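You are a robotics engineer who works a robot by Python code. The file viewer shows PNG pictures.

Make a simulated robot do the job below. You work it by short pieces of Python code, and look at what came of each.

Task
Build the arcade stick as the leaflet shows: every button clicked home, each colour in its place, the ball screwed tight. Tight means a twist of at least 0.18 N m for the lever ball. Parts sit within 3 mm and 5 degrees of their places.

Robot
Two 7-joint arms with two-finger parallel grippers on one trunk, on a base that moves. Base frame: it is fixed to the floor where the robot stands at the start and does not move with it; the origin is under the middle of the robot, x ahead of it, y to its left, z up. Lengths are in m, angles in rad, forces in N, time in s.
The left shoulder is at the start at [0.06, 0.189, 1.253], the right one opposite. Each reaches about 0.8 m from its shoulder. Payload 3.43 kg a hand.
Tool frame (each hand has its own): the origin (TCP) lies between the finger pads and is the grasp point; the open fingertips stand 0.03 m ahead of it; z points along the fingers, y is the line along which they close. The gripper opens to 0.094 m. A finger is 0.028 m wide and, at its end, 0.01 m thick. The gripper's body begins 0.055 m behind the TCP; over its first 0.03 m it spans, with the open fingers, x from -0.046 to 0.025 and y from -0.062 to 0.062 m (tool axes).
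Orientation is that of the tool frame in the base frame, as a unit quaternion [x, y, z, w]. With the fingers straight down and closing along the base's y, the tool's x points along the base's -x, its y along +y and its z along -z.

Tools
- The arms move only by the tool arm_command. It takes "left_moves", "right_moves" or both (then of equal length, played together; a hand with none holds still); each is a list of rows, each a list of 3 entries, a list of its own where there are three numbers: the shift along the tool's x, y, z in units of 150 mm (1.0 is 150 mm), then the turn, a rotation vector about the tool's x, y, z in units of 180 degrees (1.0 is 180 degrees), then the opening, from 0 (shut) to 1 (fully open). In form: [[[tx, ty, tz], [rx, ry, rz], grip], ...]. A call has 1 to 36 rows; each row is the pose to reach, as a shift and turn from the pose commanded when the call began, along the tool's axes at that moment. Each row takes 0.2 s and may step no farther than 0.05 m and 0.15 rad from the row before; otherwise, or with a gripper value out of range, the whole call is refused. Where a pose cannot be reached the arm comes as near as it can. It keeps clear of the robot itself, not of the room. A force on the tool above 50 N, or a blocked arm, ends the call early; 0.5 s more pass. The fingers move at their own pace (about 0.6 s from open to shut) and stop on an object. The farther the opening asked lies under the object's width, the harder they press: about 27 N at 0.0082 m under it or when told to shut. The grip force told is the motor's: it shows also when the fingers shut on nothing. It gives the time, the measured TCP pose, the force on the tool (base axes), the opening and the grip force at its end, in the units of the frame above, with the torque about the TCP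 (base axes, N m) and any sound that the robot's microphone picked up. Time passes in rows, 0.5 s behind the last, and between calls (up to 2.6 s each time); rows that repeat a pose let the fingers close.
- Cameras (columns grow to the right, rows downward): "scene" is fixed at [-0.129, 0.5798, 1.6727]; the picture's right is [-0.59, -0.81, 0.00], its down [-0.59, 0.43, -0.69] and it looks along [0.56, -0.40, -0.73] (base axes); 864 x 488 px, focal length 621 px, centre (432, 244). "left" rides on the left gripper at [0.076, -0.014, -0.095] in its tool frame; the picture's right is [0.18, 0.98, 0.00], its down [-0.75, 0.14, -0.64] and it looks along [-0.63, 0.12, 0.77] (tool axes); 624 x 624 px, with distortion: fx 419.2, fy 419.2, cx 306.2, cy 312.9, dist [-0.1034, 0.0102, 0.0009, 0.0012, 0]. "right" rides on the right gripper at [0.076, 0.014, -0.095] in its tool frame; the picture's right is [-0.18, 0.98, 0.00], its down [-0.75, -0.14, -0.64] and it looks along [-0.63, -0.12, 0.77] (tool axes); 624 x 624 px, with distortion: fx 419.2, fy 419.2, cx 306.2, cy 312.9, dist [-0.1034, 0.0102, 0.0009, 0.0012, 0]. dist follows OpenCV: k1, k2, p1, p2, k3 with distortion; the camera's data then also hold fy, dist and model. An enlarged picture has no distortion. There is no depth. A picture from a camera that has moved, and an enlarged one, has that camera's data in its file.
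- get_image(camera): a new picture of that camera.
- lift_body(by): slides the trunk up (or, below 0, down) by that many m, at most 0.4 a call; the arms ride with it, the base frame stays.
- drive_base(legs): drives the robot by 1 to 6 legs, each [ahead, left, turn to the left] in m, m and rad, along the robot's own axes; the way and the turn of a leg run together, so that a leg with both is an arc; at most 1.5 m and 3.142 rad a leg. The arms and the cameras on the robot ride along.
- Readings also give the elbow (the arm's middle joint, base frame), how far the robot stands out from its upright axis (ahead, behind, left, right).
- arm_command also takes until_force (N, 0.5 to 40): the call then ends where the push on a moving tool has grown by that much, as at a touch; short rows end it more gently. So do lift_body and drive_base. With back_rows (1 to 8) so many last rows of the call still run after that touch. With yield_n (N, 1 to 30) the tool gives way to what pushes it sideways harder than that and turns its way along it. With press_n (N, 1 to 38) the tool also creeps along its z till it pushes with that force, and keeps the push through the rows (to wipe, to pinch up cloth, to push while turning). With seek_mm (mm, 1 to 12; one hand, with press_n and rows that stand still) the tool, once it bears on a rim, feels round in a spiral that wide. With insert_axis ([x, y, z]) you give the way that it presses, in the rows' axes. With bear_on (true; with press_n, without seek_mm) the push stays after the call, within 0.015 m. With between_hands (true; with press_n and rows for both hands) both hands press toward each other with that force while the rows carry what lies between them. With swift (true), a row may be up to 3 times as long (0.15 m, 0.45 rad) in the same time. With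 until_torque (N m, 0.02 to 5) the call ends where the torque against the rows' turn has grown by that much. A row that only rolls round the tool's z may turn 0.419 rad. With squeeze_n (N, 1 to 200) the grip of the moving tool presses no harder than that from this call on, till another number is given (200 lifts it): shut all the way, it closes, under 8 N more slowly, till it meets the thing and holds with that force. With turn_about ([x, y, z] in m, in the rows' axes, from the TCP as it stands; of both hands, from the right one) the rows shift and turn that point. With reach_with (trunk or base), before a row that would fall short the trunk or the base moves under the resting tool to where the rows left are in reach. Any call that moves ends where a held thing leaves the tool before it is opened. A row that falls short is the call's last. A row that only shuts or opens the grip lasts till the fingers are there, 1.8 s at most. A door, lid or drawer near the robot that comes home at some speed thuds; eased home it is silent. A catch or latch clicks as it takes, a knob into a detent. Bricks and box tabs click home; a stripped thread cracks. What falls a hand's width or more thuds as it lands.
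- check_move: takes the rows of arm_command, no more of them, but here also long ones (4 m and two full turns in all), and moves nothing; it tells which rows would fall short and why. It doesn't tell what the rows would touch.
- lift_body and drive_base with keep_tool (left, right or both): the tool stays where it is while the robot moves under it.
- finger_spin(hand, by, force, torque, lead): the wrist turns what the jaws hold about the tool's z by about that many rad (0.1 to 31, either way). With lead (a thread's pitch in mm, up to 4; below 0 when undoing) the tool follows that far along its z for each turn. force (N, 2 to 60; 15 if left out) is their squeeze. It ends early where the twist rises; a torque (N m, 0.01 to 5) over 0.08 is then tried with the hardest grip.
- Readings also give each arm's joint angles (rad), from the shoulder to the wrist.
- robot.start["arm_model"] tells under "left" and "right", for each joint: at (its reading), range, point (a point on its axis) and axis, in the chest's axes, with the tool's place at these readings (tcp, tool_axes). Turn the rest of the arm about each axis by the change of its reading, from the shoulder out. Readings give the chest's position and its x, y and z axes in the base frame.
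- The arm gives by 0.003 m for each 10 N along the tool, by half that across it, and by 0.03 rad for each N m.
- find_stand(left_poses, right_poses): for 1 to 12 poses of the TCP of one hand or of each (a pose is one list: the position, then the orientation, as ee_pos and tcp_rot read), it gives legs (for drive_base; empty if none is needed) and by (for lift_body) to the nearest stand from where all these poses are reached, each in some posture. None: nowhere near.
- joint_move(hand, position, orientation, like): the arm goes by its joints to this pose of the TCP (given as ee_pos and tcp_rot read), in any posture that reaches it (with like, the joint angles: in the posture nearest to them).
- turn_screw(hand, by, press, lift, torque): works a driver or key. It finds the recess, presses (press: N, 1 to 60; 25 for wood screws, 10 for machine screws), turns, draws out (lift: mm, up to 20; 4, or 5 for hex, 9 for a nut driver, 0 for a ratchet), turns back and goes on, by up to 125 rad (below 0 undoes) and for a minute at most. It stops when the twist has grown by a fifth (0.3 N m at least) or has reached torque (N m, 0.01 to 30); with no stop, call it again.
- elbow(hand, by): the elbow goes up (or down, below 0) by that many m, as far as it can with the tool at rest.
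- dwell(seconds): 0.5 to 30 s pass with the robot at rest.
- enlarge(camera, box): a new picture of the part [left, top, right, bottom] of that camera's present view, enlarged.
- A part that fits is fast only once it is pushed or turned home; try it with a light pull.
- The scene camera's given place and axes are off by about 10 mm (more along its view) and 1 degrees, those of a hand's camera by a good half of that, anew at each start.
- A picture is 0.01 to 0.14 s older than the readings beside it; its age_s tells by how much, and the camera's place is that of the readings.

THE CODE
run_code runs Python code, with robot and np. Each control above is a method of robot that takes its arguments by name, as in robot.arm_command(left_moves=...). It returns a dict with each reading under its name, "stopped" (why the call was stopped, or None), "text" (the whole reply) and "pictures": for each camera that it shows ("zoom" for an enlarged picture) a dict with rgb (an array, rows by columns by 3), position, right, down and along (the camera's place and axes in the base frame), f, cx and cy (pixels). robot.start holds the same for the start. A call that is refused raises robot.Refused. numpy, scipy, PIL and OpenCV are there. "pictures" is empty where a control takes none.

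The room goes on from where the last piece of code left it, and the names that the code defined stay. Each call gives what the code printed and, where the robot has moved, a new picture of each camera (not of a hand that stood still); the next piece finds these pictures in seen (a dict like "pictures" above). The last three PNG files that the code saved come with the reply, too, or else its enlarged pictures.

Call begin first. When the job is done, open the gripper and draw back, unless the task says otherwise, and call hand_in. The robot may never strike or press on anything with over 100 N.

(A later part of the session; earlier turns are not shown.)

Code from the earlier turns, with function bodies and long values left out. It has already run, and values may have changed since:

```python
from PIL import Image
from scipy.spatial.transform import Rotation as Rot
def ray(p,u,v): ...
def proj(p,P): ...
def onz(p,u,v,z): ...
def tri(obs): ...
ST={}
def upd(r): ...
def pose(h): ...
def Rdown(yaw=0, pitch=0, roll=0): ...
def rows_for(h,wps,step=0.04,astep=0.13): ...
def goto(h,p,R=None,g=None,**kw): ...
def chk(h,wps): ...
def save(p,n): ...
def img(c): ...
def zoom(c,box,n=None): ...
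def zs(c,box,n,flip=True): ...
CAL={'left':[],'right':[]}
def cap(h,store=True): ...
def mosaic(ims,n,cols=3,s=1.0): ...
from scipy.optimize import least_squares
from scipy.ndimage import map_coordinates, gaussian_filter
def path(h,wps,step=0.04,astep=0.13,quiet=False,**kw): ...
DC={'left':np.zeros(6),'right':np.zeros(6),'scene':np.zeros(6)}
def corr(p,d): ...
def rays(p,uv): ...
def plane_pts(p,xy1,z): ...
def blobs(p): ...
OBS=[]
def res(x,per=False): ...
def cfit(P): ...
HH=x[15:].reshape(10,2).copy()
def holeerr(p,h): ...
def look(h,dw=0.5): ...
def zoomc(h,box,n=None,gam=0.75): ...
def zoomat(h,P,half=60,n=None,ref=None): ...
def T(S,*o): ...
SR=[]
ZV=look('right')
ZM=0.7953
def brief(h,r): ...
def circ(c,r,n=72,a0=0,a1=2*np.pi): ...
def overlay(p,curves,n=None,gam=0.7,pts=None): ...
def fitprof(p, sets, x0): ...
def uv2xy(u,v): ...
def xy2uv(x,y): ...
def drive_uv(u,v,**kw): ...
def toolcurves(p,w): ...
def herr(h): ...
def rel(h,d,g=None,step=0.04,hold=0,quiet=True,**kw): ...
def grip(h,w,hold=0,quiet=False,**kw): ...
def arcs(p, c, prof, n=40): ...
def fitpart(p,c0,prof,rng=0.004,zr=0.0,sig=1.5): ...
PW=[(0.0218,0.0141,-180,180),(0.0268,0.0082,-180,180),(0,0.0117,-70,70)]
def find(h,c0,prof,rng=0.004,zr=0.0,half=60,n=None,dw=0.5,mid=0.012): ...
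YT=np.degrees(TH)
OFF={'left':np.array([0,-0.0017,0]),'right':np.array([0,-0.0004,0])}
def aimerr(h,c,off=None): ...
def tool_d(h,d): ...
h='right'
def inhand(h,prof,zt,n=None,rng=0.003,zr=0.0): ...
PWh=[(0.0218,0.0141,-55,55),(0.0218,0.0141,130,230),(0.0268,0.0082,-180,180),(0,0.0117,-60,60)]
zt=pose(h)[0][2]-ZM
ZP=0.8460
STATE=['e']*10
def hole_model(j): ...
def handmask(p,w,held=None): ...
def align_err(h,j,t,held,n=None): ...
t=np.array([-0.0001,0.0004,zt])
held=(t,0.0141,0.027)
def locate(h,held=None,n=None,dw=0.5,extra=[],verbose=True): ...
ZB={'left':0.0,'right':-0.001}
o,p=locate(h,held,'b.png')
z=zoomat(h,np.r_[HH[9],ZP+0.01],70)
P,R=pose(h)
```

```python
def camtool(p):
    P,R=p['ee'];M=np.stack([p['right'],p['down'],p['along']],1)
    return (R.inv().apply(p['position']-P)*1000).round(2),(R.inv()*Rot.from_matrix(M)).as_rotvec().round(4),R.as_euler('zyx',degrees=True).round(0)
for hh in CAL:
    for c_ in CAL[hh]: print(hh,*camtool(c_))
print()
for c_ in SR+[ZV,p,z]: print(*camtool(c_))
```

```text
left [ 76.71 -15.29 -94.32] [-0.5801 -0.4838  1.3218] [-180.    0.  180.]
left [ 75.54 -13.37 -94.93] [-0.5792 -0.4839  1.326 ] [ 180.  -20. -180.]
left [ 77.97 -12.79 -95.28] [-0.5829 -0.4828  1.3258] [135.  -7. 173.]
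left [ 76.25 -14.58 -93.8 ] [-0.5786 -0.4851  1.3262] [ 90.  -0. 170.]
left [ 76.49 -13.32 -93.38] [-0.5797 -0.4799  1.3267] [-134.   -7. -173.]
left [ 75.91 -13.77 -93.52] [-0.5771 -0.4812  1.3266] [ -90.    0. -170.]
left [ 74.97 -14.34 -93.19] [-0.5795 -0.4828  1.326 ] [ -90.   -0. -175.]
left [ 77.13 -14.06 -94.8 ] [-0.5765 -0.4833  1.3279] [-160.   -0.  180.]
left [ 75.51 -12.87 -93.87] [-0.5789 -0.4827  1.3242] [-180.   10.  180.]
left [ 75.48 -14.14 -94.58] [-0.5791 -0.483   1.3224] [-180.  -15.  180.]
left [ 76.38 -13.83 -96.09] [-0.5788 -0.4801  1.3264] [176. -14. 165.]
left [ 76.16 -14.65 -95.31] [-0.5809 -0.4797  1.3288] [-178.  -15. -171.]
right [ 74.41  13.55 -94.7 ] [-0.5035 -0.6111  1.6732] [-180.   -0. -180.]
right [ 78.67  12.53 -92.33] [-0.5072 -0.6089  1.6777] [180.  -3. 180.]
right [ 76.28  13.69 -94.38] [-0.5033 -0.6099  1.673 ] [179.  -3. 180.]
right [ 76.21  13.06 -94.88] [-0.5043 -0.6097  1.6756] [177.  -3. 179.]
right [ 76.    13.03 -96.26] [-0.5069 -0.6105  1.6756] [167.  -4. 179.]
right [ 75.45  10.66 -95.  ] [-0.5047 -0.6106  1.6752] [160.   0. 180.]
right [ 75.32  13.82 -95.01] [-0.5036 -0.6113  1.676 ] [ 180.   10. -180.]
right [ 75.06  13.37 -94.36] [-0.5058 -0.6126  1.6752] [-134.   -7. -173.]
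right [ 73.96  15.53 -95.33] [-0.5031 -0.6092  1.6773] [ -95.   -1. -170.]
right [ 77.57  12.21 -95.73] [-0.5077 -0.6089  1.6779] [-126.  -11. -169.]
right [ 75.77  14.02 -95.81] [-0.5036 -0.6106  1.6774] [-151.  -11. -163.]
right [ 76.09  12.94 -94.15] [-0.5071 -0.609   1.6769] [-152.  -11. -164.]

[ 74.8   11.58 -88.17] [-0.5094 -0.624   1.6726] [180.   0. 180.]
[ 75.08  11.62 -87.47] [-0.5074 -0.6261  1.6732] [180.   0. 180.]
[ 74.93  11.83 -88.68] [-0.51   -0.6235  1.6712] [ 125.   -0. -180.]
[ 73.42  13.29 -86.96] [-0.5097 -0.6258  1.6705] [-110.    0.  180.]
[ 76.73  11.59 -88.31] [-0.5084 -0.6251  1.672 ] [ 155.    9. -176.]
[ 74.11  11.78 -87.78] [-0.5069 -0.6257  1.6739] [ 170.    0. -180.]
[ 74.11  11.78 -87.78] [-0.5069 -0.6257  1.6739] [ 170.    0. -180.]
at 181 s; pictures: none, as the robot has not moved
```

```python
CT={}
for hh in CAL:
    Rs=[]
    for c_ in CAL[hh]:
        P,R=c_['ee'];Rs.append((R.inv()*Rot.from_matrix(np.stack([c_['right'],c_['down'],c_['along']],1))).as_quat())
    CT[hh]=(np.array([0.076,-0.014 if hh=='left' else 0.014,-0.095]),Rot.from_quat(Rs).mean())
    print(CT[hh][1].as_matrix().T)
def eefrom(p,h):
    Rc=Rot.from_matrix(np.stack([p['right'],p['down'],p['along']],1)); R=Rc*CT[h][1].inv()
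    return np.array(p['position'])-R.apply(CT[h][0]),R
def look(h,dw=0.5):
    if dw: upd(robot.dwell(seconds=dw))
    q=img(h); p=corr(q,DC[h]); p['ee']=eefrom(q,h); p['rd']=pose(h); p['h']=h
    return p
def zoomc(h,box,n=None,gam=0.75):
    q=zoom(h,box); p=corr(q,DC[h]); p['ee']=eefrom(q,h); p['h']=h
    if n: Image.fromarray((255*(p['rgb']/255.)**gam).astype(np.uint8)).save(n)
    return p
def find(h,c0,prof,rng=0.004,zr=0.0,half=60,n=None,dw=0.5,mid=0.012,off=None):
    p=look(h,dw); z=zoomat(h,np.array(c0)+[0,0,mid],half,None,p)
    c,s,m=fitpart(z,c0,prof,rng,zr)
    z['ov']=overlay(z,arcs(z,c,prof),n)
    P,R=z['ee']; off=OFF[h] if off is None else off
    d=c-(P+R.apply([off[0],off[1],0.026])); d[2]=0; z['d']=d
    print(' found',c,'score',s,m,'tool err mm',(R.inv().apply(d)*1000).round(2)[:2],'z cam/read',P[2].round(4),pose(h)[0][2])
    return c,z
def inhand(h,prof,zt,n=None,rng=0.003,zr=0.0,dw=0.5):
    p=look(h,dw); P,R=p['ee']; c0=P+R.apply([OFF[h][0],OFF[h][1],zt])
    z=zoomat(h,c0+[0,0,0.012],60,None,p); P,R=z['ee']
    c,s,m=fitpart(z,c0,prof,rng,zr); z['ov']=overlay(z,arcs(z,c,prof),n)
    t=R.inv().apply(c-P); print(' in hand mm',(t*1000).round(2),'score',s,m)
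    return t,z
OFF={'left':np.zeros(3),'right':np.zeros(3)}
rel(h,[0,0,0.004])
t,z=inhand(h,PWh,zt,rng=0.005); held=(t,0.0141,0.027)
overlay(z,toolcurves(z,ST['right_width']),'a.png')
d=align_err(h,9,t,held)
for dd in [(-0.001,0),(-0.001,0),(-0.001,0),(0,0.001),(0,-0.001),(0,-0.0005),(0,0.0005),(0.0005,0),(-0.0005,0)]:
    rel(h,[*dd,0]); print(dd,end=' ');d=align_err(h,9,t,held)
```

```text
[[ 0.1834  0.983   0.0009]
 [-0.7537  0.1412 -0.6418]
 [-0.6311  0.1171  0.7668]]
[[-0.1842  0.9829  0.001 ]
 [-0.7534 -0.1405 -0.6423]
 [-0.6312 -0.119   0.7664]]
 in hand mm [-1.66  0.77 47.31] score 0.52 0.29
 panel off mm [-0.85  1.42 -1.07] rot [ 0.0007 -0.0065  0.0044] n 174 / 174 mad px 0.2
 hole - part mm [-0.92 -0.02 -5.84]
(-0.001, 0)  panel off mm [-0.86  1.37 -1.09] rot [ 0.     -0.0073  0.0032] n 176 / 176 mad px 0.2
 hole - part mm [-0.43 -0.36 -6.36]
(-0.001, 0)  panel off mm [-2.01  2.13 -0.4 ] rot [ 0.0002 -0.0049  0.0033] n 185 / 185 mad px 0.2
 hole - part mm [ 1.25  0.38 -6.59]
(-0.001, 0)  panel off mm [-2.    2.09 -0.35] rot [-0.     -0.0069  0.0029] n 188 / 188 mad px 0.2
 hole - part mm [ 1.76  0.03 -6.04]
(0, 0.001)  panel off mm [-0.77  0.18 -0.48] rot [-0.0008 -0.007   0.0045] n 187 / 187 mad px 0.2
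 hole - part mm [ 2.28 -0.26 -6.59]
(0, -0.001)  panel off mm [-0.84  0.17 -0.5 ] rot [-0.0005 -0.0072  0.0045] n 188 / 188 mad px 0.2
 hole - part mm [ 2.3  -0.27 -6.62]
(0, -0.0005)  panel off mm [ 0.24  0.83 -1.14] rot [-0.0005 -0.0063  0.0032] n 183 / 183 mad px 0.2
 hole - part mm [ 2.09  0.5  -6.84]
(0, 0.0005)  panel off mm [ 0.28  0.84 -1.17] rot [-0.0006 -0.0059  0.0034] n 183 / 183 mad px 0.2
 hole - part mm [ 2.13  0.52 -6.86]
(0.0005, 0)  panel off mm [-0.42  1.6  -1.14] rot [ 0.     -0.0082  0.004 ] n 180 / 180 mad px 0.2
 hole - part mm [ 1.25 -0.04 -6.49]
(-0.0005, 0)  panel off mm [-0.26  1.32 -0.79] rot [-0.0006 -0.0076  0.0022] n 185 / 185 mad px 0.2
 hole - part mm [ 2.27  0.43 -5.76]
at 191 s; pictures: scene, right, a.png
```

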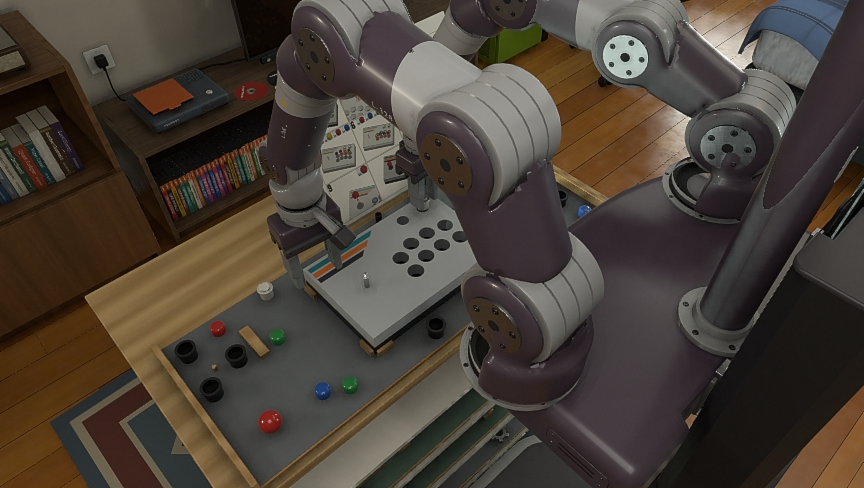

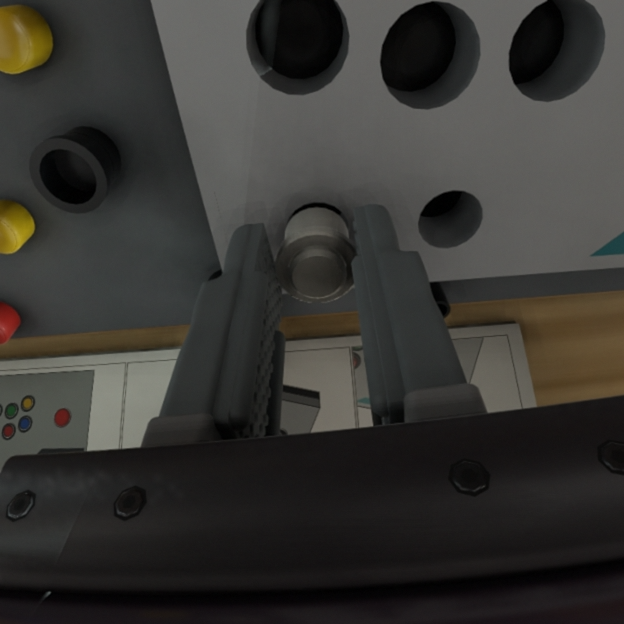

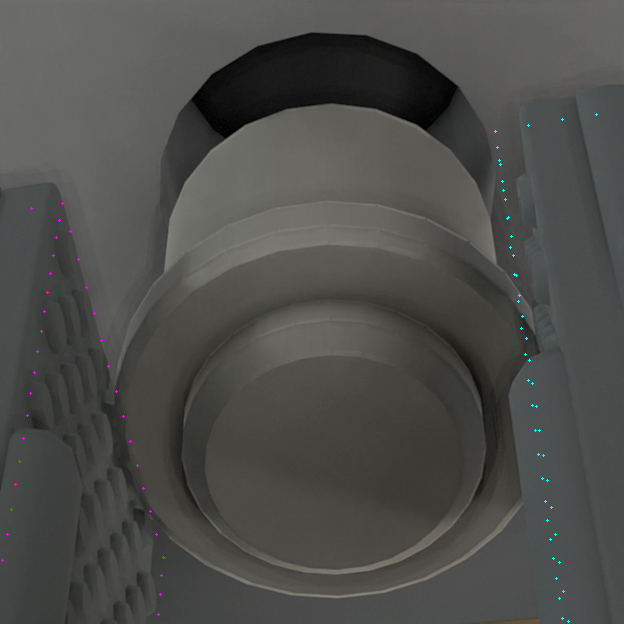

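```python
from scipy.sparse import lil_matrix
def recal():
    V=[(hh,i) for hh in CAL for i in range(len(CAL[hh]))]; vi={v:k for k,v in enumerate(V)}
    ob={v:[(j,xy) for hh,i,j,xy in OBS if (hh,i)==v] for v in V}
    base={}
    for hh,i in V:
        c_=CAL[hh][i]; Pc,Rc=eefrom(c_,hh); Pr,Rr=c_['ee']
        base[hh,i]=((Pc+Pr)/2,Rot.from_quat([Rc.as_quat(),Rr.as_quat()]).mean())
    def f(y):
        x=y*0.001; dc={'left':x[:6],'right':x[6:12]}; zz=x[12]; rb,rs=x[13:15]; HH_=x[15:35].reshape(10,2); o=[]
        for v in V:
            n_=x[35+6*vi[v]:41+6*vi[v]]; P,R=base[v]; P=P+n_[:3]; R=Rot.from_rotvec(n_[3:])*R
            M=(R*CT[v[0]][1]).as_matrix(); d_=dc[v[0]]
            pos=P+R.apply(CT[v[0]][0])+M@d_[:3]; M=M@Rot.from_rotvec(d_[3:]).as_matrix()
            pc=dict(position=pos,right=M[:,0],down=M[:,1],along=M[:,2])
            for j,xy in ob[v]:
                o.append((np.linalg.norm(plane_pts(pc,xy,zz)[:,:2]-HH_[j],axis=1)-(rb if j<8 else rs))/0.0002)
            o.append(n_[:3]/0.0007);o.append(n_[3:]/0.002)
        o.append([(zz-0.8460)/0.0003])
        return np.concatenate(o)
    y0=np.r_[DC['left'],DC['right'],0.846,0.015,0.012,HH.ravel(),np.zeros(6*len(V))]*1000
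    so=least_squares(f,y0,loss='soft_l1',f_scale=2.0); x=so.x*0.001
    sd=np.sqrt(np.diag(np.linalg.inv(so.jac.T@so.jac)))
    print(x[:6],x[6:12],x[12:15],'\nsd',sd[:15].round(2),'rms',so.fun.std()); print(x[15:35].reshape(10,2)-HH); print(x[35:].reshape(-1,6).std(0))
    return x
xc=recal()
```

```text
[-0.0086 -0.0045  0.0076 -0.0002  0.0046 -0.0015] [-0.0014 -0.0063  0.0179 -0.0037 -0.0001 -0.0084] [0.8463 0.0143 0.0114] 
sd [0.36 0.73 1.61 0.76 1.73 2.53 0.42 0.78 1.58 0.75 1.82 2.48 0.36 0.1  0.08] rms 0.3790497371561595
[[-0.0016 -0.0016]
 [-0.0022  0.0004]
 [-0.0021  0.0024]
 [-0.0015  0.0043]
 [ 0.0004 -0.0017]
 [-0.0001  0.0002]
 [ 0.      0.0022]
 [ 0.0006  0.0042]
 [-0.005   0.0021]
 [-0.0048  0.0044]]
[0.0009 0.0012 0.0011 0.0008 0.0014 0.0016]
at 191 s; pictures: none, as the robot has not moved
```

```python
def recal():
    V=[(hh,i) for hh in CAL for i in range(len(CAL[hh]))]; vi={v:k for k,v in enumerate(V)}
    ob={v:[(j,xy) for hh,i,j,xy in OBS if (hh,i)==v] for v in V}
    base={}
    for hh,i in V:
        c_=CAL[hh][i]; Pc,Rc=eefrom(c_,hh); Pr,Rr=c_['ee']
        base[hh,i]=((Pc+Pr)/2,Rot.from_quat([Rc.as_quat(),Rr.as_quat()]).mean())
    def f(y):
        x=y*0.001; dc={'left':x[:6],'right':x[6:12]}; zz=x[12]; rb,rs=x[13:15]; HH_=x[15:35].reshape(10,2); o=[]
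        for v in V:
            n_=x[35+6*vi[v]:41+6*vi[v]]; P,R=base[v]; P=P+n_[:3]; R=Rot.from_rotvec(n_[3:])*R
            M=(R*CT[v[0]][1]).as_matrix(); d_=dc[v[0]]
            pos=P+R.apply(CT[v[0]][0])+M@d_[:3]; M=M@Rot.from_rotvec(d_[3:]).as_matrix()
            pc=dict(position=pos,right=M[:,0],down=M[:,1],along=M[:,2])
            for j,xy in ob[v]:
                Q=plane_pts(pc,xy,zz); e=Q[:,:2]-HH_[j]; r_=rb if j<8 else rs
                Q[:,:2]=HH_[j]+e/np.linalg.norm(e,axis=1)[:,None]*r_
                C=(Q-pos)@M; o.append(((C[:,:2]/C[:,2:]-xy[:,:2])*419/0.4).ravel())
            o.append(n_[:3]/0.0008);o.append(n_[3:]/0.0015)
        o.append([(zz-0.8460)/0.0003])
        return np.concatenate(o)
    y0=np.r_[DC['left'],DC['right'],0.846,0.015,0.012,HH.ravel(),np.zeros(6*len(V))]*1000
    so=least_squares(f,y0,loss='soft_l1',f_scale=2.0); x=so.x*0.001
    sd=np.sqrt(np.diag(np.linalg.inv(so.jac.T@so.jac)))
    print(x[:6],x[6:12],x[12:15]*1000,'\nsd',sd[:15].round(2),'rms',so.fun.std()); print((x[15:35].reshape(10,2)-HH).T*1000); print(x[35:].reshape(-1,6).std(0))
    hh_=x[15:35].reshape(10,2); print(np.array([xy2uv(*q)-xy2uv(*hh_[0]) for q in hh_]).T*1000)
    return x
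xc=recal();print(DC)
```

```text
[-0.0087 -0.0003 -0.0032 -0.0002  0.0045 -0.001 ] [-0.0023 -0.0018  0.0074 -0.0034 -0.0002 -0.0079] [846.0378  14.9555  11.9549] 
sd [0.38 0.57 1.18 0.67 1.57 2.25 0.41 0.59 1.16 0.66 1.66 2.19 0.29 0.07 0.06] rms 0.2371309569008548
[[-0.6739 -0.479  -0.1791  0.1577 -0.451  -0.2357  0.0591  0.425  -0.6719 -0.251 ]
 [ 0.2089  0.5358  0.7429  0.9001 -0.0829  0.2218  0.4093  0.5976  1.1853  1.2939]]
[0.0005 0.0005 0.0006 0.0006 0.0011 0.0016]
[[   0.       14.1618   14.2841    6.3763  -41.0778  -26.9124  -26.7913  -34.7072   70.3561   70.5517]
 [   0.      -37.0424  -76.1166 -115.2203   -0.1489  -37.1821  -76.2463 -115.3035  -64.9143 -115.0385]]
{'left': array([-0.0089, -0.0002, -0.0044, -0.0032,  0.0009,  0.0076]), 'right': array([-0.0013, -0.0043,  0.0063, -0.0134, -0.0058, -0.0027]), 'scene': array([0., 0., 0., 0., 0., 0.])}
at 191 s; pictures: none, as the robot has not moved
```

```python
DC['left']=xc[:6].copy();DC['right']=xc[6:12].copy();HH=xc[15:35].reshape(10,2).copy();ZB={'left':0.,'right':0.}
t,z=inhand(h,PWh,zt,rng=0.005,n='b.png'); held=(t,0.0141,0.027)
t_,z_=inhand(h,PWh,zt,rng=0.003,zr=0.004,dw=0)
overlay(z,toolcurves(z,ST['right_width']),'a.png')
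d=align_err(h,9,t,held)
```

```text
in hand mm [-3.51  0.04 47.32] score 0.56 0.28
 in hand mm [ 0.    1.04 43.31] score 0.57 0.29
 panel off mm [ 0.69 -0.38 -0.11] rot [0.0001 0.0002 0.0009] n 179 / 179 mad px 0.19
 hole - part mm [ 1.02  0.42 -5.08]
at 192 s; pictures: scene, b.png, a.png
```

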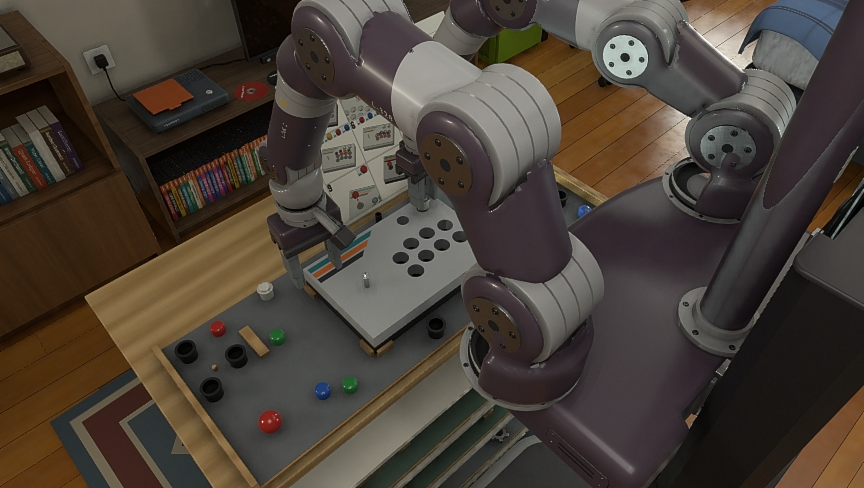

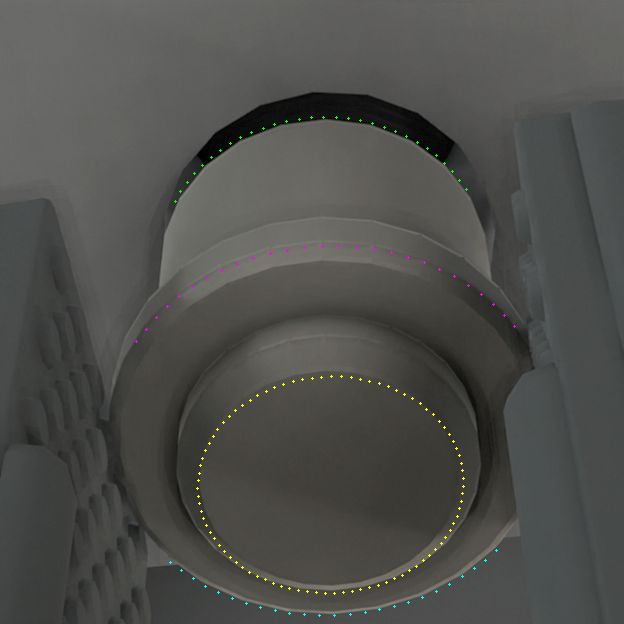

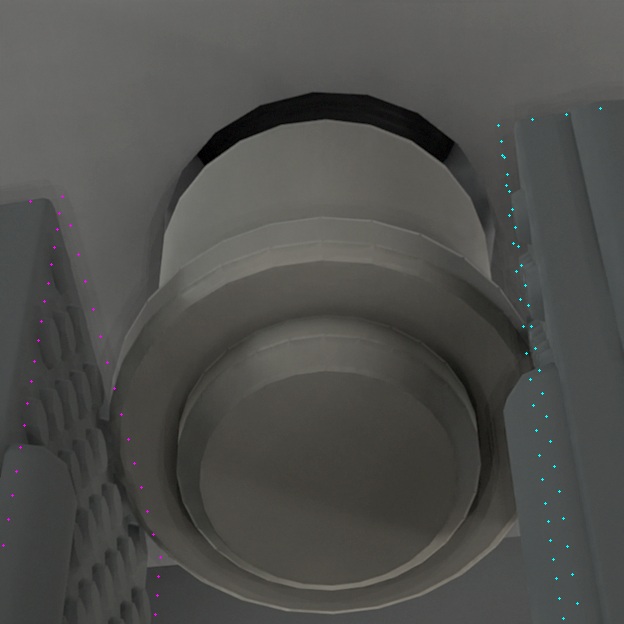

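```python
rel(h,[d[0]*0.9,d[1]*0.9,-0.002]); d=align_err(h,9,t,held)
r=rel(h,[0,0,-0.016],step=0.001,until_force=4,quiet=False)
d=align_err(h,9,t,held);print(ST['right_ft_force'])
z=zoomat(h,np.r_[HH[9],ZP+0.01],60,'a.png')
```

```text
panel off mm [-0.17 -0.9  -0.28] rot [-0.002  -0.0014  0.0007] n 177 / 177 mad px 0.2
 hole - part mm [-0.39 -0.38 -3.32]
t=197.0 right p=[0.5755 0.0877 0.8804] z=[0.004 0.004] F=[0.3, -0.4, 0.6] T=[-0.01, 0.0, -0.02] w=0.0266 g=16.1 
 panel off mm [ 1.11 -1.08  1.12] rot [-0.0014 -0.0008  0.0015] n 159 / 159 mad px 0.2
 hole - part mm [ 0.25 -0.36 12.6 ]
[0.1, 0.8, 0.6]
at 198 s; pictures: scene, right, a.png
```

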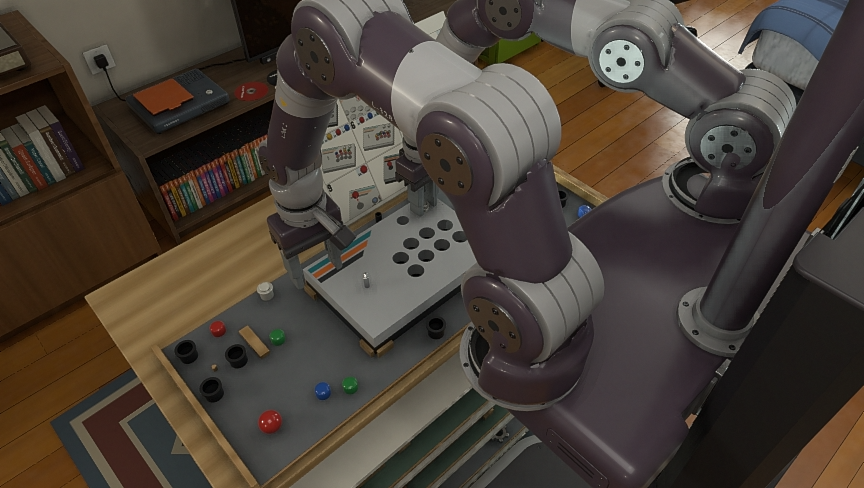

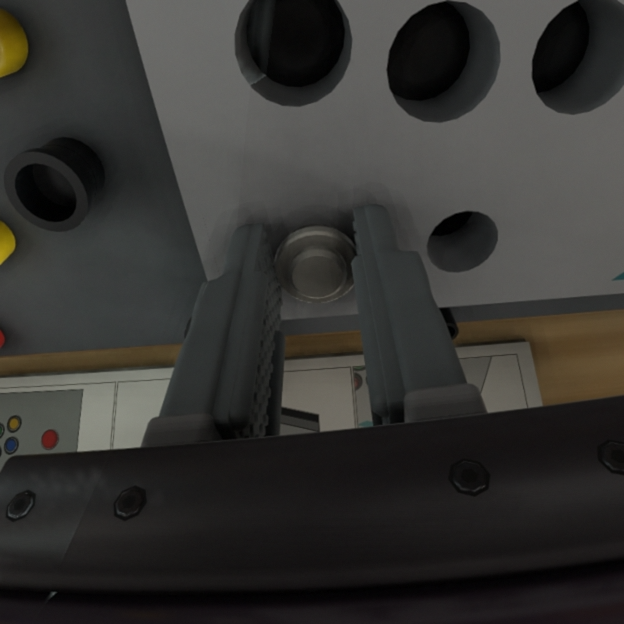

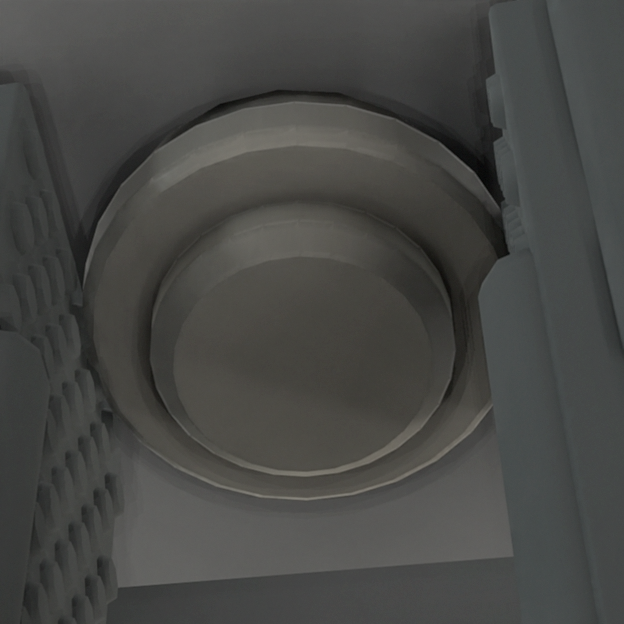

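```python
r=rel(h,[0,0,-0.003],step=0.001,until_force=4,quiet=False)
grip(h,0.038,hold=1)
rel(h,[0,0,0.022],quiet=False)
grip(h,0.0)
o,p=locate(h)
P,R=p['ee']; d=np.r_[HH[9],ZP]+o-(P+R.apply([0,0,0.03])); print(d)
z=zoomat(h,np.r_[HH[9],ZP+0.01],60,'a.png')
rel(h,[d[0],d[1],-0.002])
r=rel(h,[0,0,-0.02],step=0.001,until_force=3,quiet=False)
```

```text
t=198.3 right p=[0.5746 0.0875 0.878 ] z=[0.004 0.004] F=[-0.8, -0.5, -0.4] T=[0.03, -0.02, -0.03] w=0.0266 g=16.2 
t=199.1 right p=[0.5748 0.0873 0.8776] z=[0.004 0.004] F=[0.3, 0.2, 0.8] T=[-0.02, -0.04, 0.02] w=0.0376 g=0.0 
t=199.7 right p=[0.5752 0.0881 0.9002] z=[0.006 0.005] F=[-0.1, -1.1, 0.5] T=[0.0, 0.0, -0.02] w=0.0376 g=0.1 
t=201.1 right p=[0.5763 0.0874 0.9003] z=[-0.002  0.002] F=[0.4, 0.1, 0.7] T=[0.03, 0.04, -0.03] w=0.0001 g=20.9 
 panel off mm [ 0.5  -0.27 -1.14] rot [0.0006 0.0006 0.0009] n 197 / 197 mad px 0.2
[ 0.0034  0.0007 -0.024 ]
t=206.2 right p=[0.5789 0.0883 0.8841] z=[-0.002 -0.   ] F=[0.9, -0.3, 0.9] T=[-0.01, -0.04, -0.04] w=0.0001 g=20.9 STOP:stopped in row 15 (right hand): the force on the tool changed by as much as was asked; the commanded pose now lies on the row's line, as far along as 
   >> heard: snap
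at 206 s; pictures: scene, right, a.png
```

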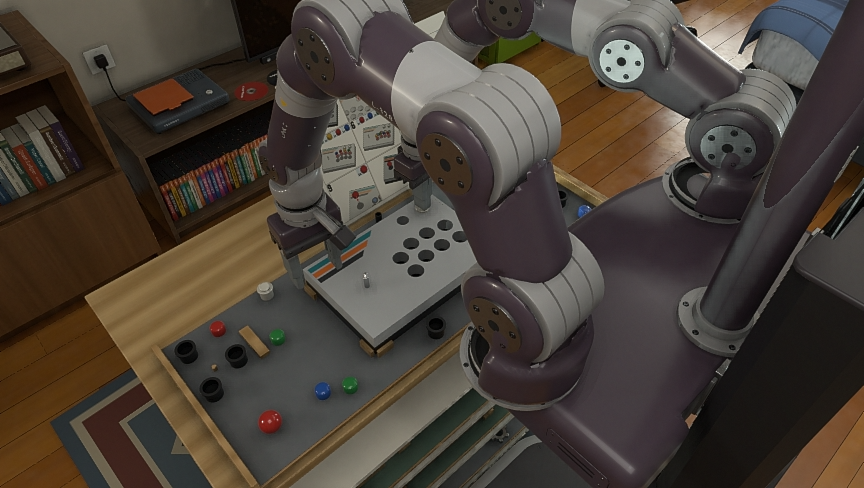

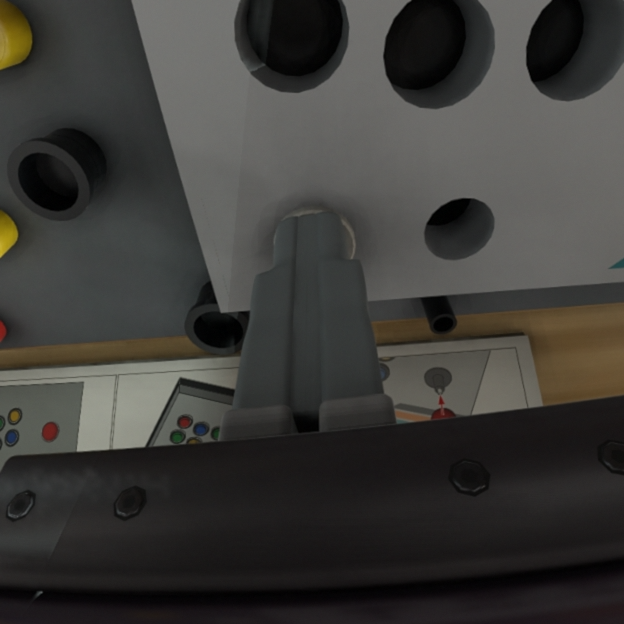

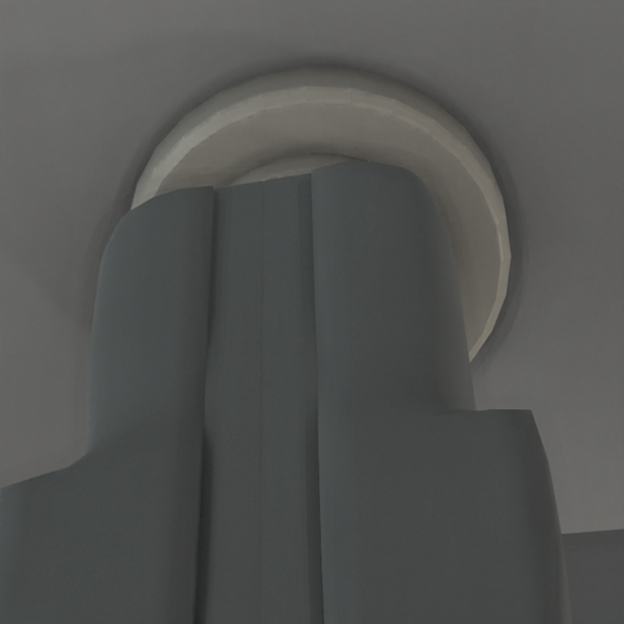

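```python
r=rel(h,[0,0,-0.008],step=0.001,until_force=15,quiet=False)
o,p=locate(h);print('tip above panel',p['ee'][0][2]-0.03-ZP-o[2],ST['right_ft_force'])
rel(h,[0,0,0.02]); rel(h,[-0.03,0,0.0],g=0.6)
o,p=locate(h)
c,z=find(h,np.r_[HH[9],ZP-0.019]+o,[(0.0218,0.0141,-180,180),(0.0268,0.0082,-180,180)],rng=0.001,zr=0.003,n='a.png',mid=0.02);print(c-np.r_[HH[9],ZP]-o)
STATE[9]='w'
```

```text
t=208.4 right p=[0.5791 0.0883 0.8841] z=[-0.002  0.002] F=[-0.5, 1.0, 1.1] T=[-0.01, 0.0, 0.04] w=0.0001 g=21.6 STOP:stopped in row 8 (right hand): the force on the tool changed by as much as was asked; the commanded pose now lies on the row's line, as far along as t
 panel off mm [-0.49 -0.78  0.05] rot [-0.0014 -0.0003  0.0016] n 170 / 170 mad px 0.2
tip above panel 0.008791349371030424 [-0.6, -0.5, 2.1]
 panel off mm [ 0.5  -0.28 -0.12] rot [-0.0001  0.01    0.0007] n 299 / 325 mad px 0.21
 found [0.5803 0.0878 0.8273] score 0.7 0.38 tool err mm [-30.43  -5.1 ] z cam/read 0.9054 0.9061
[ 0.0004  0.0002 -0.0186]
at 211 s; pictures: scene, right, a.png
```

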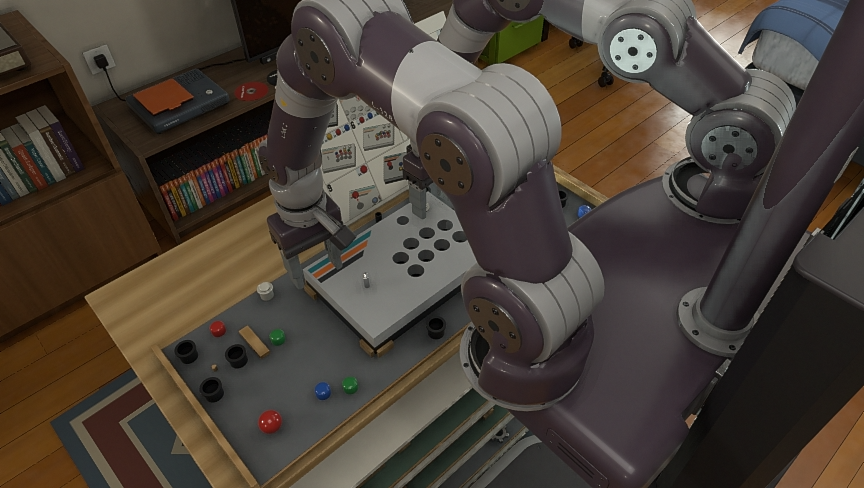

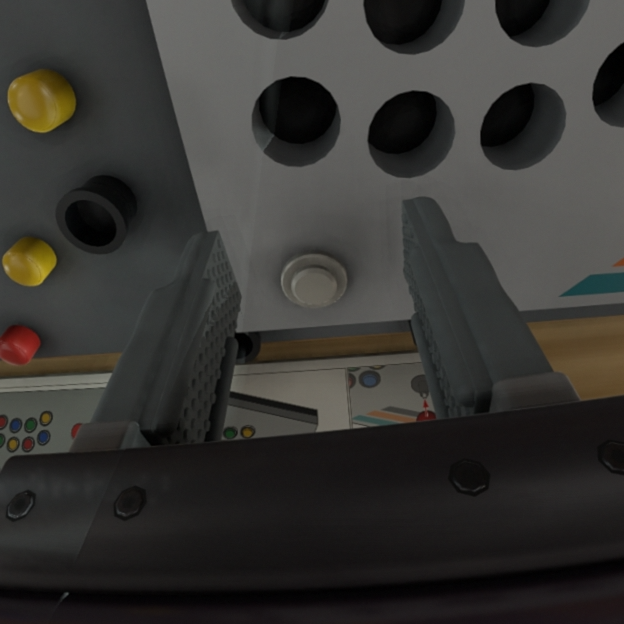

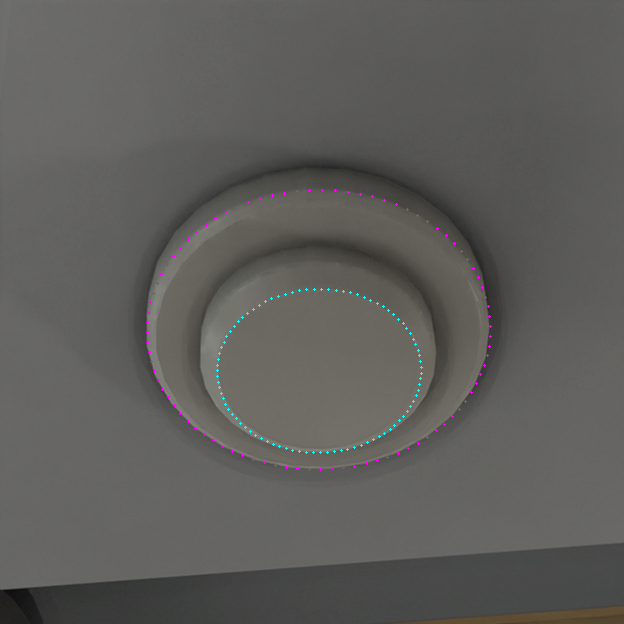

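```python
path('right',[([0.55,0.085,0.94],None),([0.53,-0.03,0.94],Rdown(10,0),0.8),([0.515,-0.03,0.885],None)])
p=look('right')
ZF=zoomat('right',[0.5668,-0.018,0.807],55,'a.png',p)
ZY=zoomat('right',[0.5143,-0.032,0.805],55,'b.png',p)
path('right',[([0.515,-0.03,0.96],None),([0.48,-0.12,0.97],None)])
def hover(h,xy,yaw,z,w,zs=0.95,pitch=0):
    p0,R0=pose(h); R=Rdown(yaw,pitch); g=None if w is None else w/0.094
    wps=[]
    if p0[2]<zs-0.01: wps.append(([p0[0],p0[1],zs],R0,None))
    wps.append(([xy[0],xy[1],zs],R,g))
    rows,_=rows_for(h,wps+[([xy[0],xy[1],z],R,g)])
    if len(rows)>36:
        for w_ in wps: path(h,[w_],quiet=True)
        wps=[]
    return path(h,wps+[([xy[0],xy[1],z],R,g)])
def descend(h,c,prof,zg,tol=0.0006,n=None,rng=0.006):
    c,z=find(h,c,prof,rng); ims=[z['ov']]
    if z['ee'][0][2]>zg+0.022:
        rel(h,z['d']+[0,0,zg+0.015-z['ee'][0][2]]); c,z=find(h,c,prof,0.003)
    zc=(z['ee'][0][2]+pose(h)[0][2])/2
    r=rel(h,z['d']+[0,0,zg-zc],step=0.005,until_force=6)
    if r['stopped']: raise Exception('touch on the way down')
    for k in range(3):
        c,z=find(h,c,prof,0.003); e=z['ee'][1].inv().apply(z['d'])
        if abs(e[1])<tol and abs(e[0])<0.0015: break
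        if k<2: rel(h,z['d'])
    ims.append(z['ov'])
    if n: mosaic(ims,n,cols=2)
    return c,z
hover('left',[0.6086,0.4155],YT,0.885,0.046)
c,z=descend('left',[0.6086,0.4155,ZM],PW,0.8415,n='c.png')
```

```text
t=213.7 right p=[ 0.5153 -0.0309  0.8817] z=[ 0.006 -0.001] F=[-0.5, 0.1, 0.4] T=[-0.03, 0.01, 0.0] w=0.0754 g=0.0 
t=215.7 right p=[ 0.4794 -0.1205  0.9712] z=[0.008 0.003] F=[0.2, 0.3, 0.9] T=[0.05, -0.01, 0.01] w=0.0754 g=0.0 
t=217.9 left p=[0.6087 0.4146 0.8845] z=[-0.002  0.002] F=[-0.1, 0.1, 0.4] T=[0.0, -0.03, -0.02] w=0.0465 g=0.1 
 found [0.6075 0.4168 0.7953] score 0.66 0.31 tool err mm [0.37 0.88] z cam/read 0.8844 0.8845
 found [0.6082 0.4157 0.7953] score 0.7 0.31 tool err mm [0.58 0.83] z cam/read 0.8574 0.8585
 found [0.6086 0.4173 0.7953] score 0.74 0.31 tool err mm [-0.28  0.36] z cam/read 0.841 0.8398
at 222 s; pictures: scene, right, left, a.png, b.png, c.png
```

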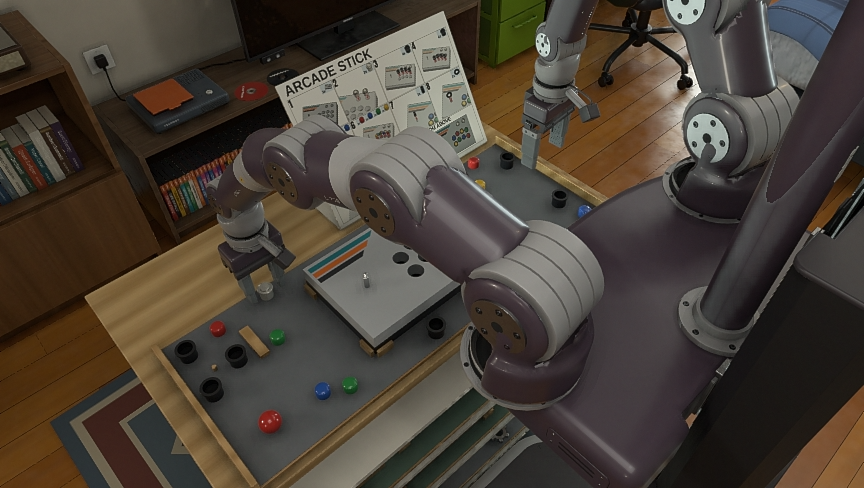

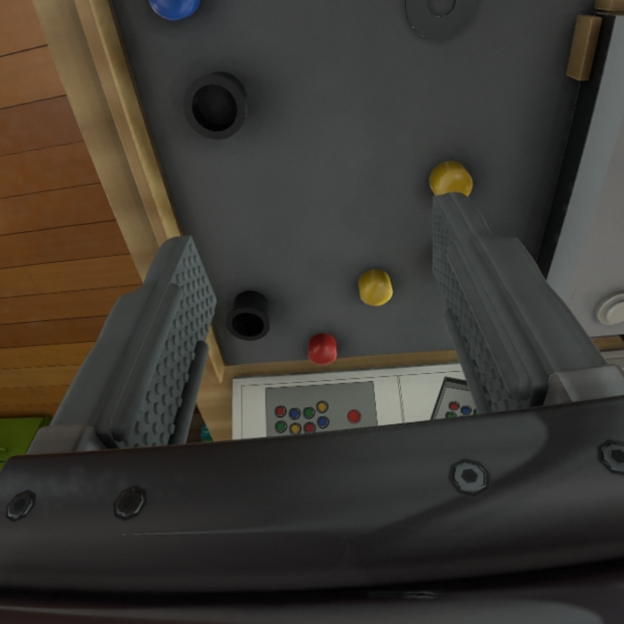

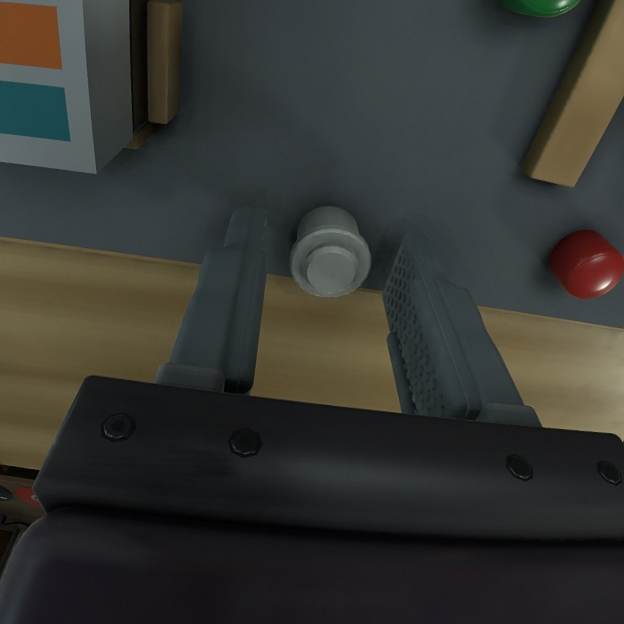

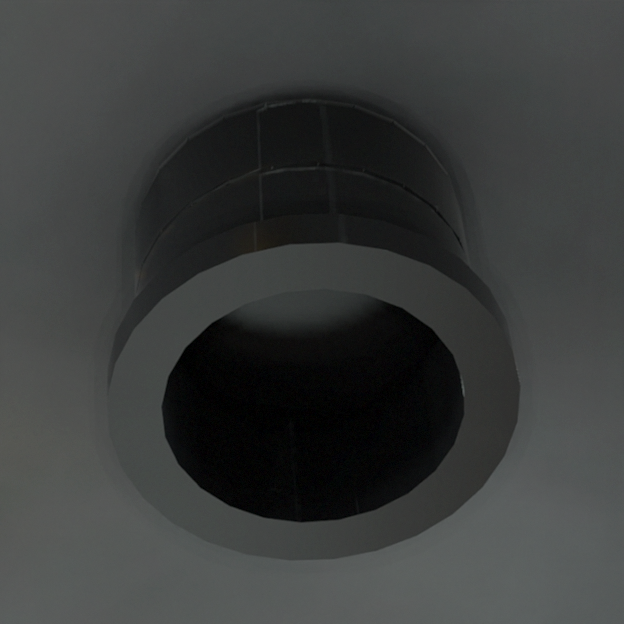

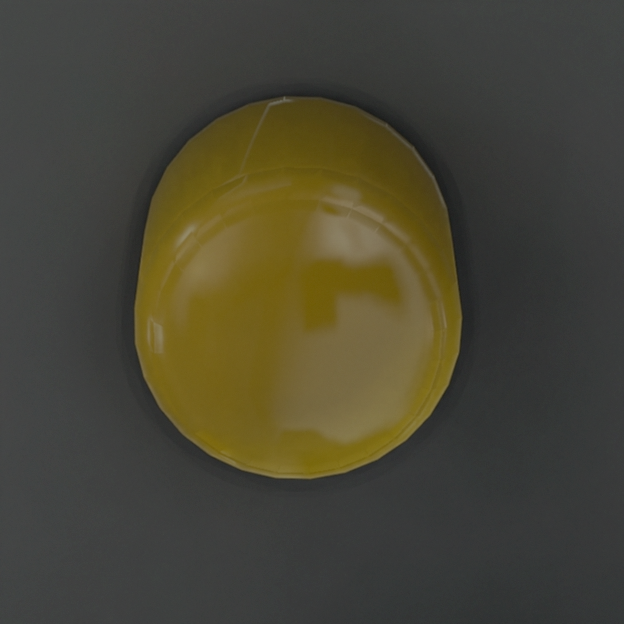

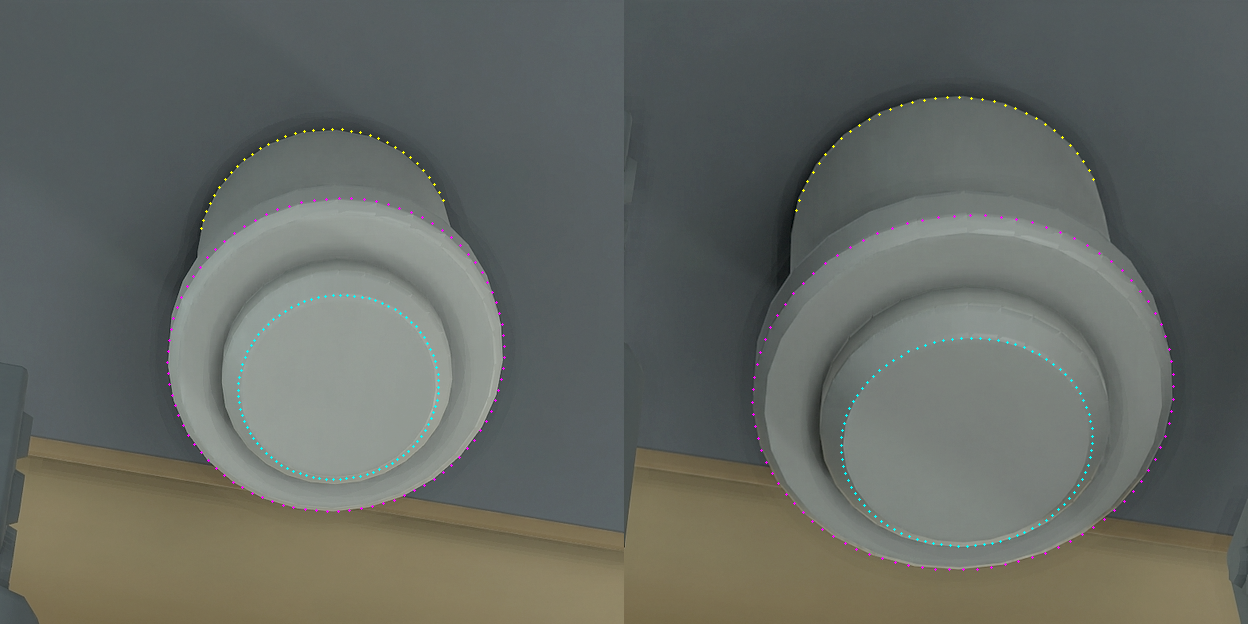

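```python
print(fitprof(ZF,[[(147,195),(180,147),(218,118),(262,103),(305,98),(350,105),(410,131),(450,172)],[(108,390),(125,338),(175,287),(240,252),(300,242),(365,246),(440,277),(495,325),(520,388),(510,450),(450,520),(375,551),(310,560),(230,547),(150,498),(118,450)],[(161,405),(180,355),(215,318),(275,293),(335,290),(400,310),(448,352),(465,400),(445,462),(385,505),(300,521),(225,502),(180,465)],[(135,295),(175,262),(225,230),(270,216),(335,212),(400,225),(450,252),(490,290)]],[0.567,-0.018,0.0147,0.818,0.017,0.818,0.012,0.815,0.017]))
print(fitprof(ZY,[[(152,203),(175,155),(222,114),(285,96),(330,98),(388,125),(432,172),(447,205)],[(135,335),(155,400),(195,445),(370,462),(425,420),(455,365),(462,318),(160,240),(200,198),(245,176),(310,167),(375,185),(425,228)]],[0.514,-0.032,0.012,0.812,0.012]))
def take(h,prof,n=None,sq=20,lift=0.95):
    grip(h,0.0,squeeze_n=sq,hold=2)
    p=look(h); zt=(p['ee'][0][2]+pose(h)[0][2])/2-ZM
    rel(h,[0,0,0.02],step=0.01)
    rel(h,[0,0,lift-pose(h)[0][2]],quiet=False)
    t,z=inhand(h,prof,zt,n)
    return t,z
def over(h,j,t,yaw,gap=0.012,ztop=0.0):
    R=Rdown(yaw); q=np.r_[HH[j],ZP+ztop+gap]-R.apply(t)
    hover(h,q[:2],yaw,q[2]+0.015,None,zs=max(0.95,q[2]+0.016))
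    rel(h,[0,0,-0.015])
def insert(h,j,t,held,depth,ztop=0.0,tol=0.00045,tries=4,n=None,F=4):
    d=align_err(h,j,t,held); d[2]+=ztop
    rel(h,[d[0],d[1],d[2]+0.003])
    for k in range(tries):
        for m in range(5):
            d=align_err(h,j,t,held,n); d[2]+=ztop
            if np.hypot(d[0],d[1])<tol or m==4: break
            rel(h,[d[0]*0.8,d[1]*0.8,0])
        r=rel(h,[0,0,d[2]-depth],step=0.001,until_force=F,quiet=False)
        d=align_err(h,j,t,held); d[2]+=ztop
        if d[2]>0.003: print('IN, depth mm',round(d[2]*1000,1)); return d[2]
        print('on the rim'); rel(h,[0,0,0.003])
    return None
h='left'
t,z=take(h,PWh,'a.png'); held=(t,0.0141,0.027)
overlay(z,toolcurves(z,ST['left_width']),'b.png')
over(h,8,t,0)
d=align_err(h,8,t,held,'c.png')
```

```text
(array([ 0.5664, -0.0188,  0.0147,  0.8199,  0.017 ,  0.8199,  0.0125,  0.8155,  0.0169]), np.float64(0.1939492187942076))
(array([ 0.513 , -0.0333,  0.012 ,  0.8098,  0.012 ]), np.float64(0.05654813320186446))
t=223.4 left p=[0.6081 0.4166 0.8399] z=[ 0.002 -0.004] F=[0.1, -0.5, 0.0] T=[-0.01, 0.01, 0.02] w=0.0267 g=18.2 
t=226.4 left p=[0.6068 0.417  0.9519] z=[ 0.002 -0.004] F=[-0.4, -0.1, 0.5] T=[0.02, 0.0, 0.02] w=0.0267 g=18.3 
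 in hand mm [ 0.04  0.1  45.5 ] score 0.65 0.3
t=229.8 left p=[0.575  0.1373 0.9164] z=[-0.002  0.006] F=[-0.9, 0.1, 0.2] T=[-0.04, -0.04, -0.01] w=0.0267 g=17.8 
 panel off mm [ 0.2   0.52 -0.67] rot [-0.0011 -0.0034  0.0002] n 255 / 268 mad px 0.29
 hole - part mm [-1.28  0.66 -9.04]
at 231 s; pictures: scene, left, a.png, b.png, c.png
```

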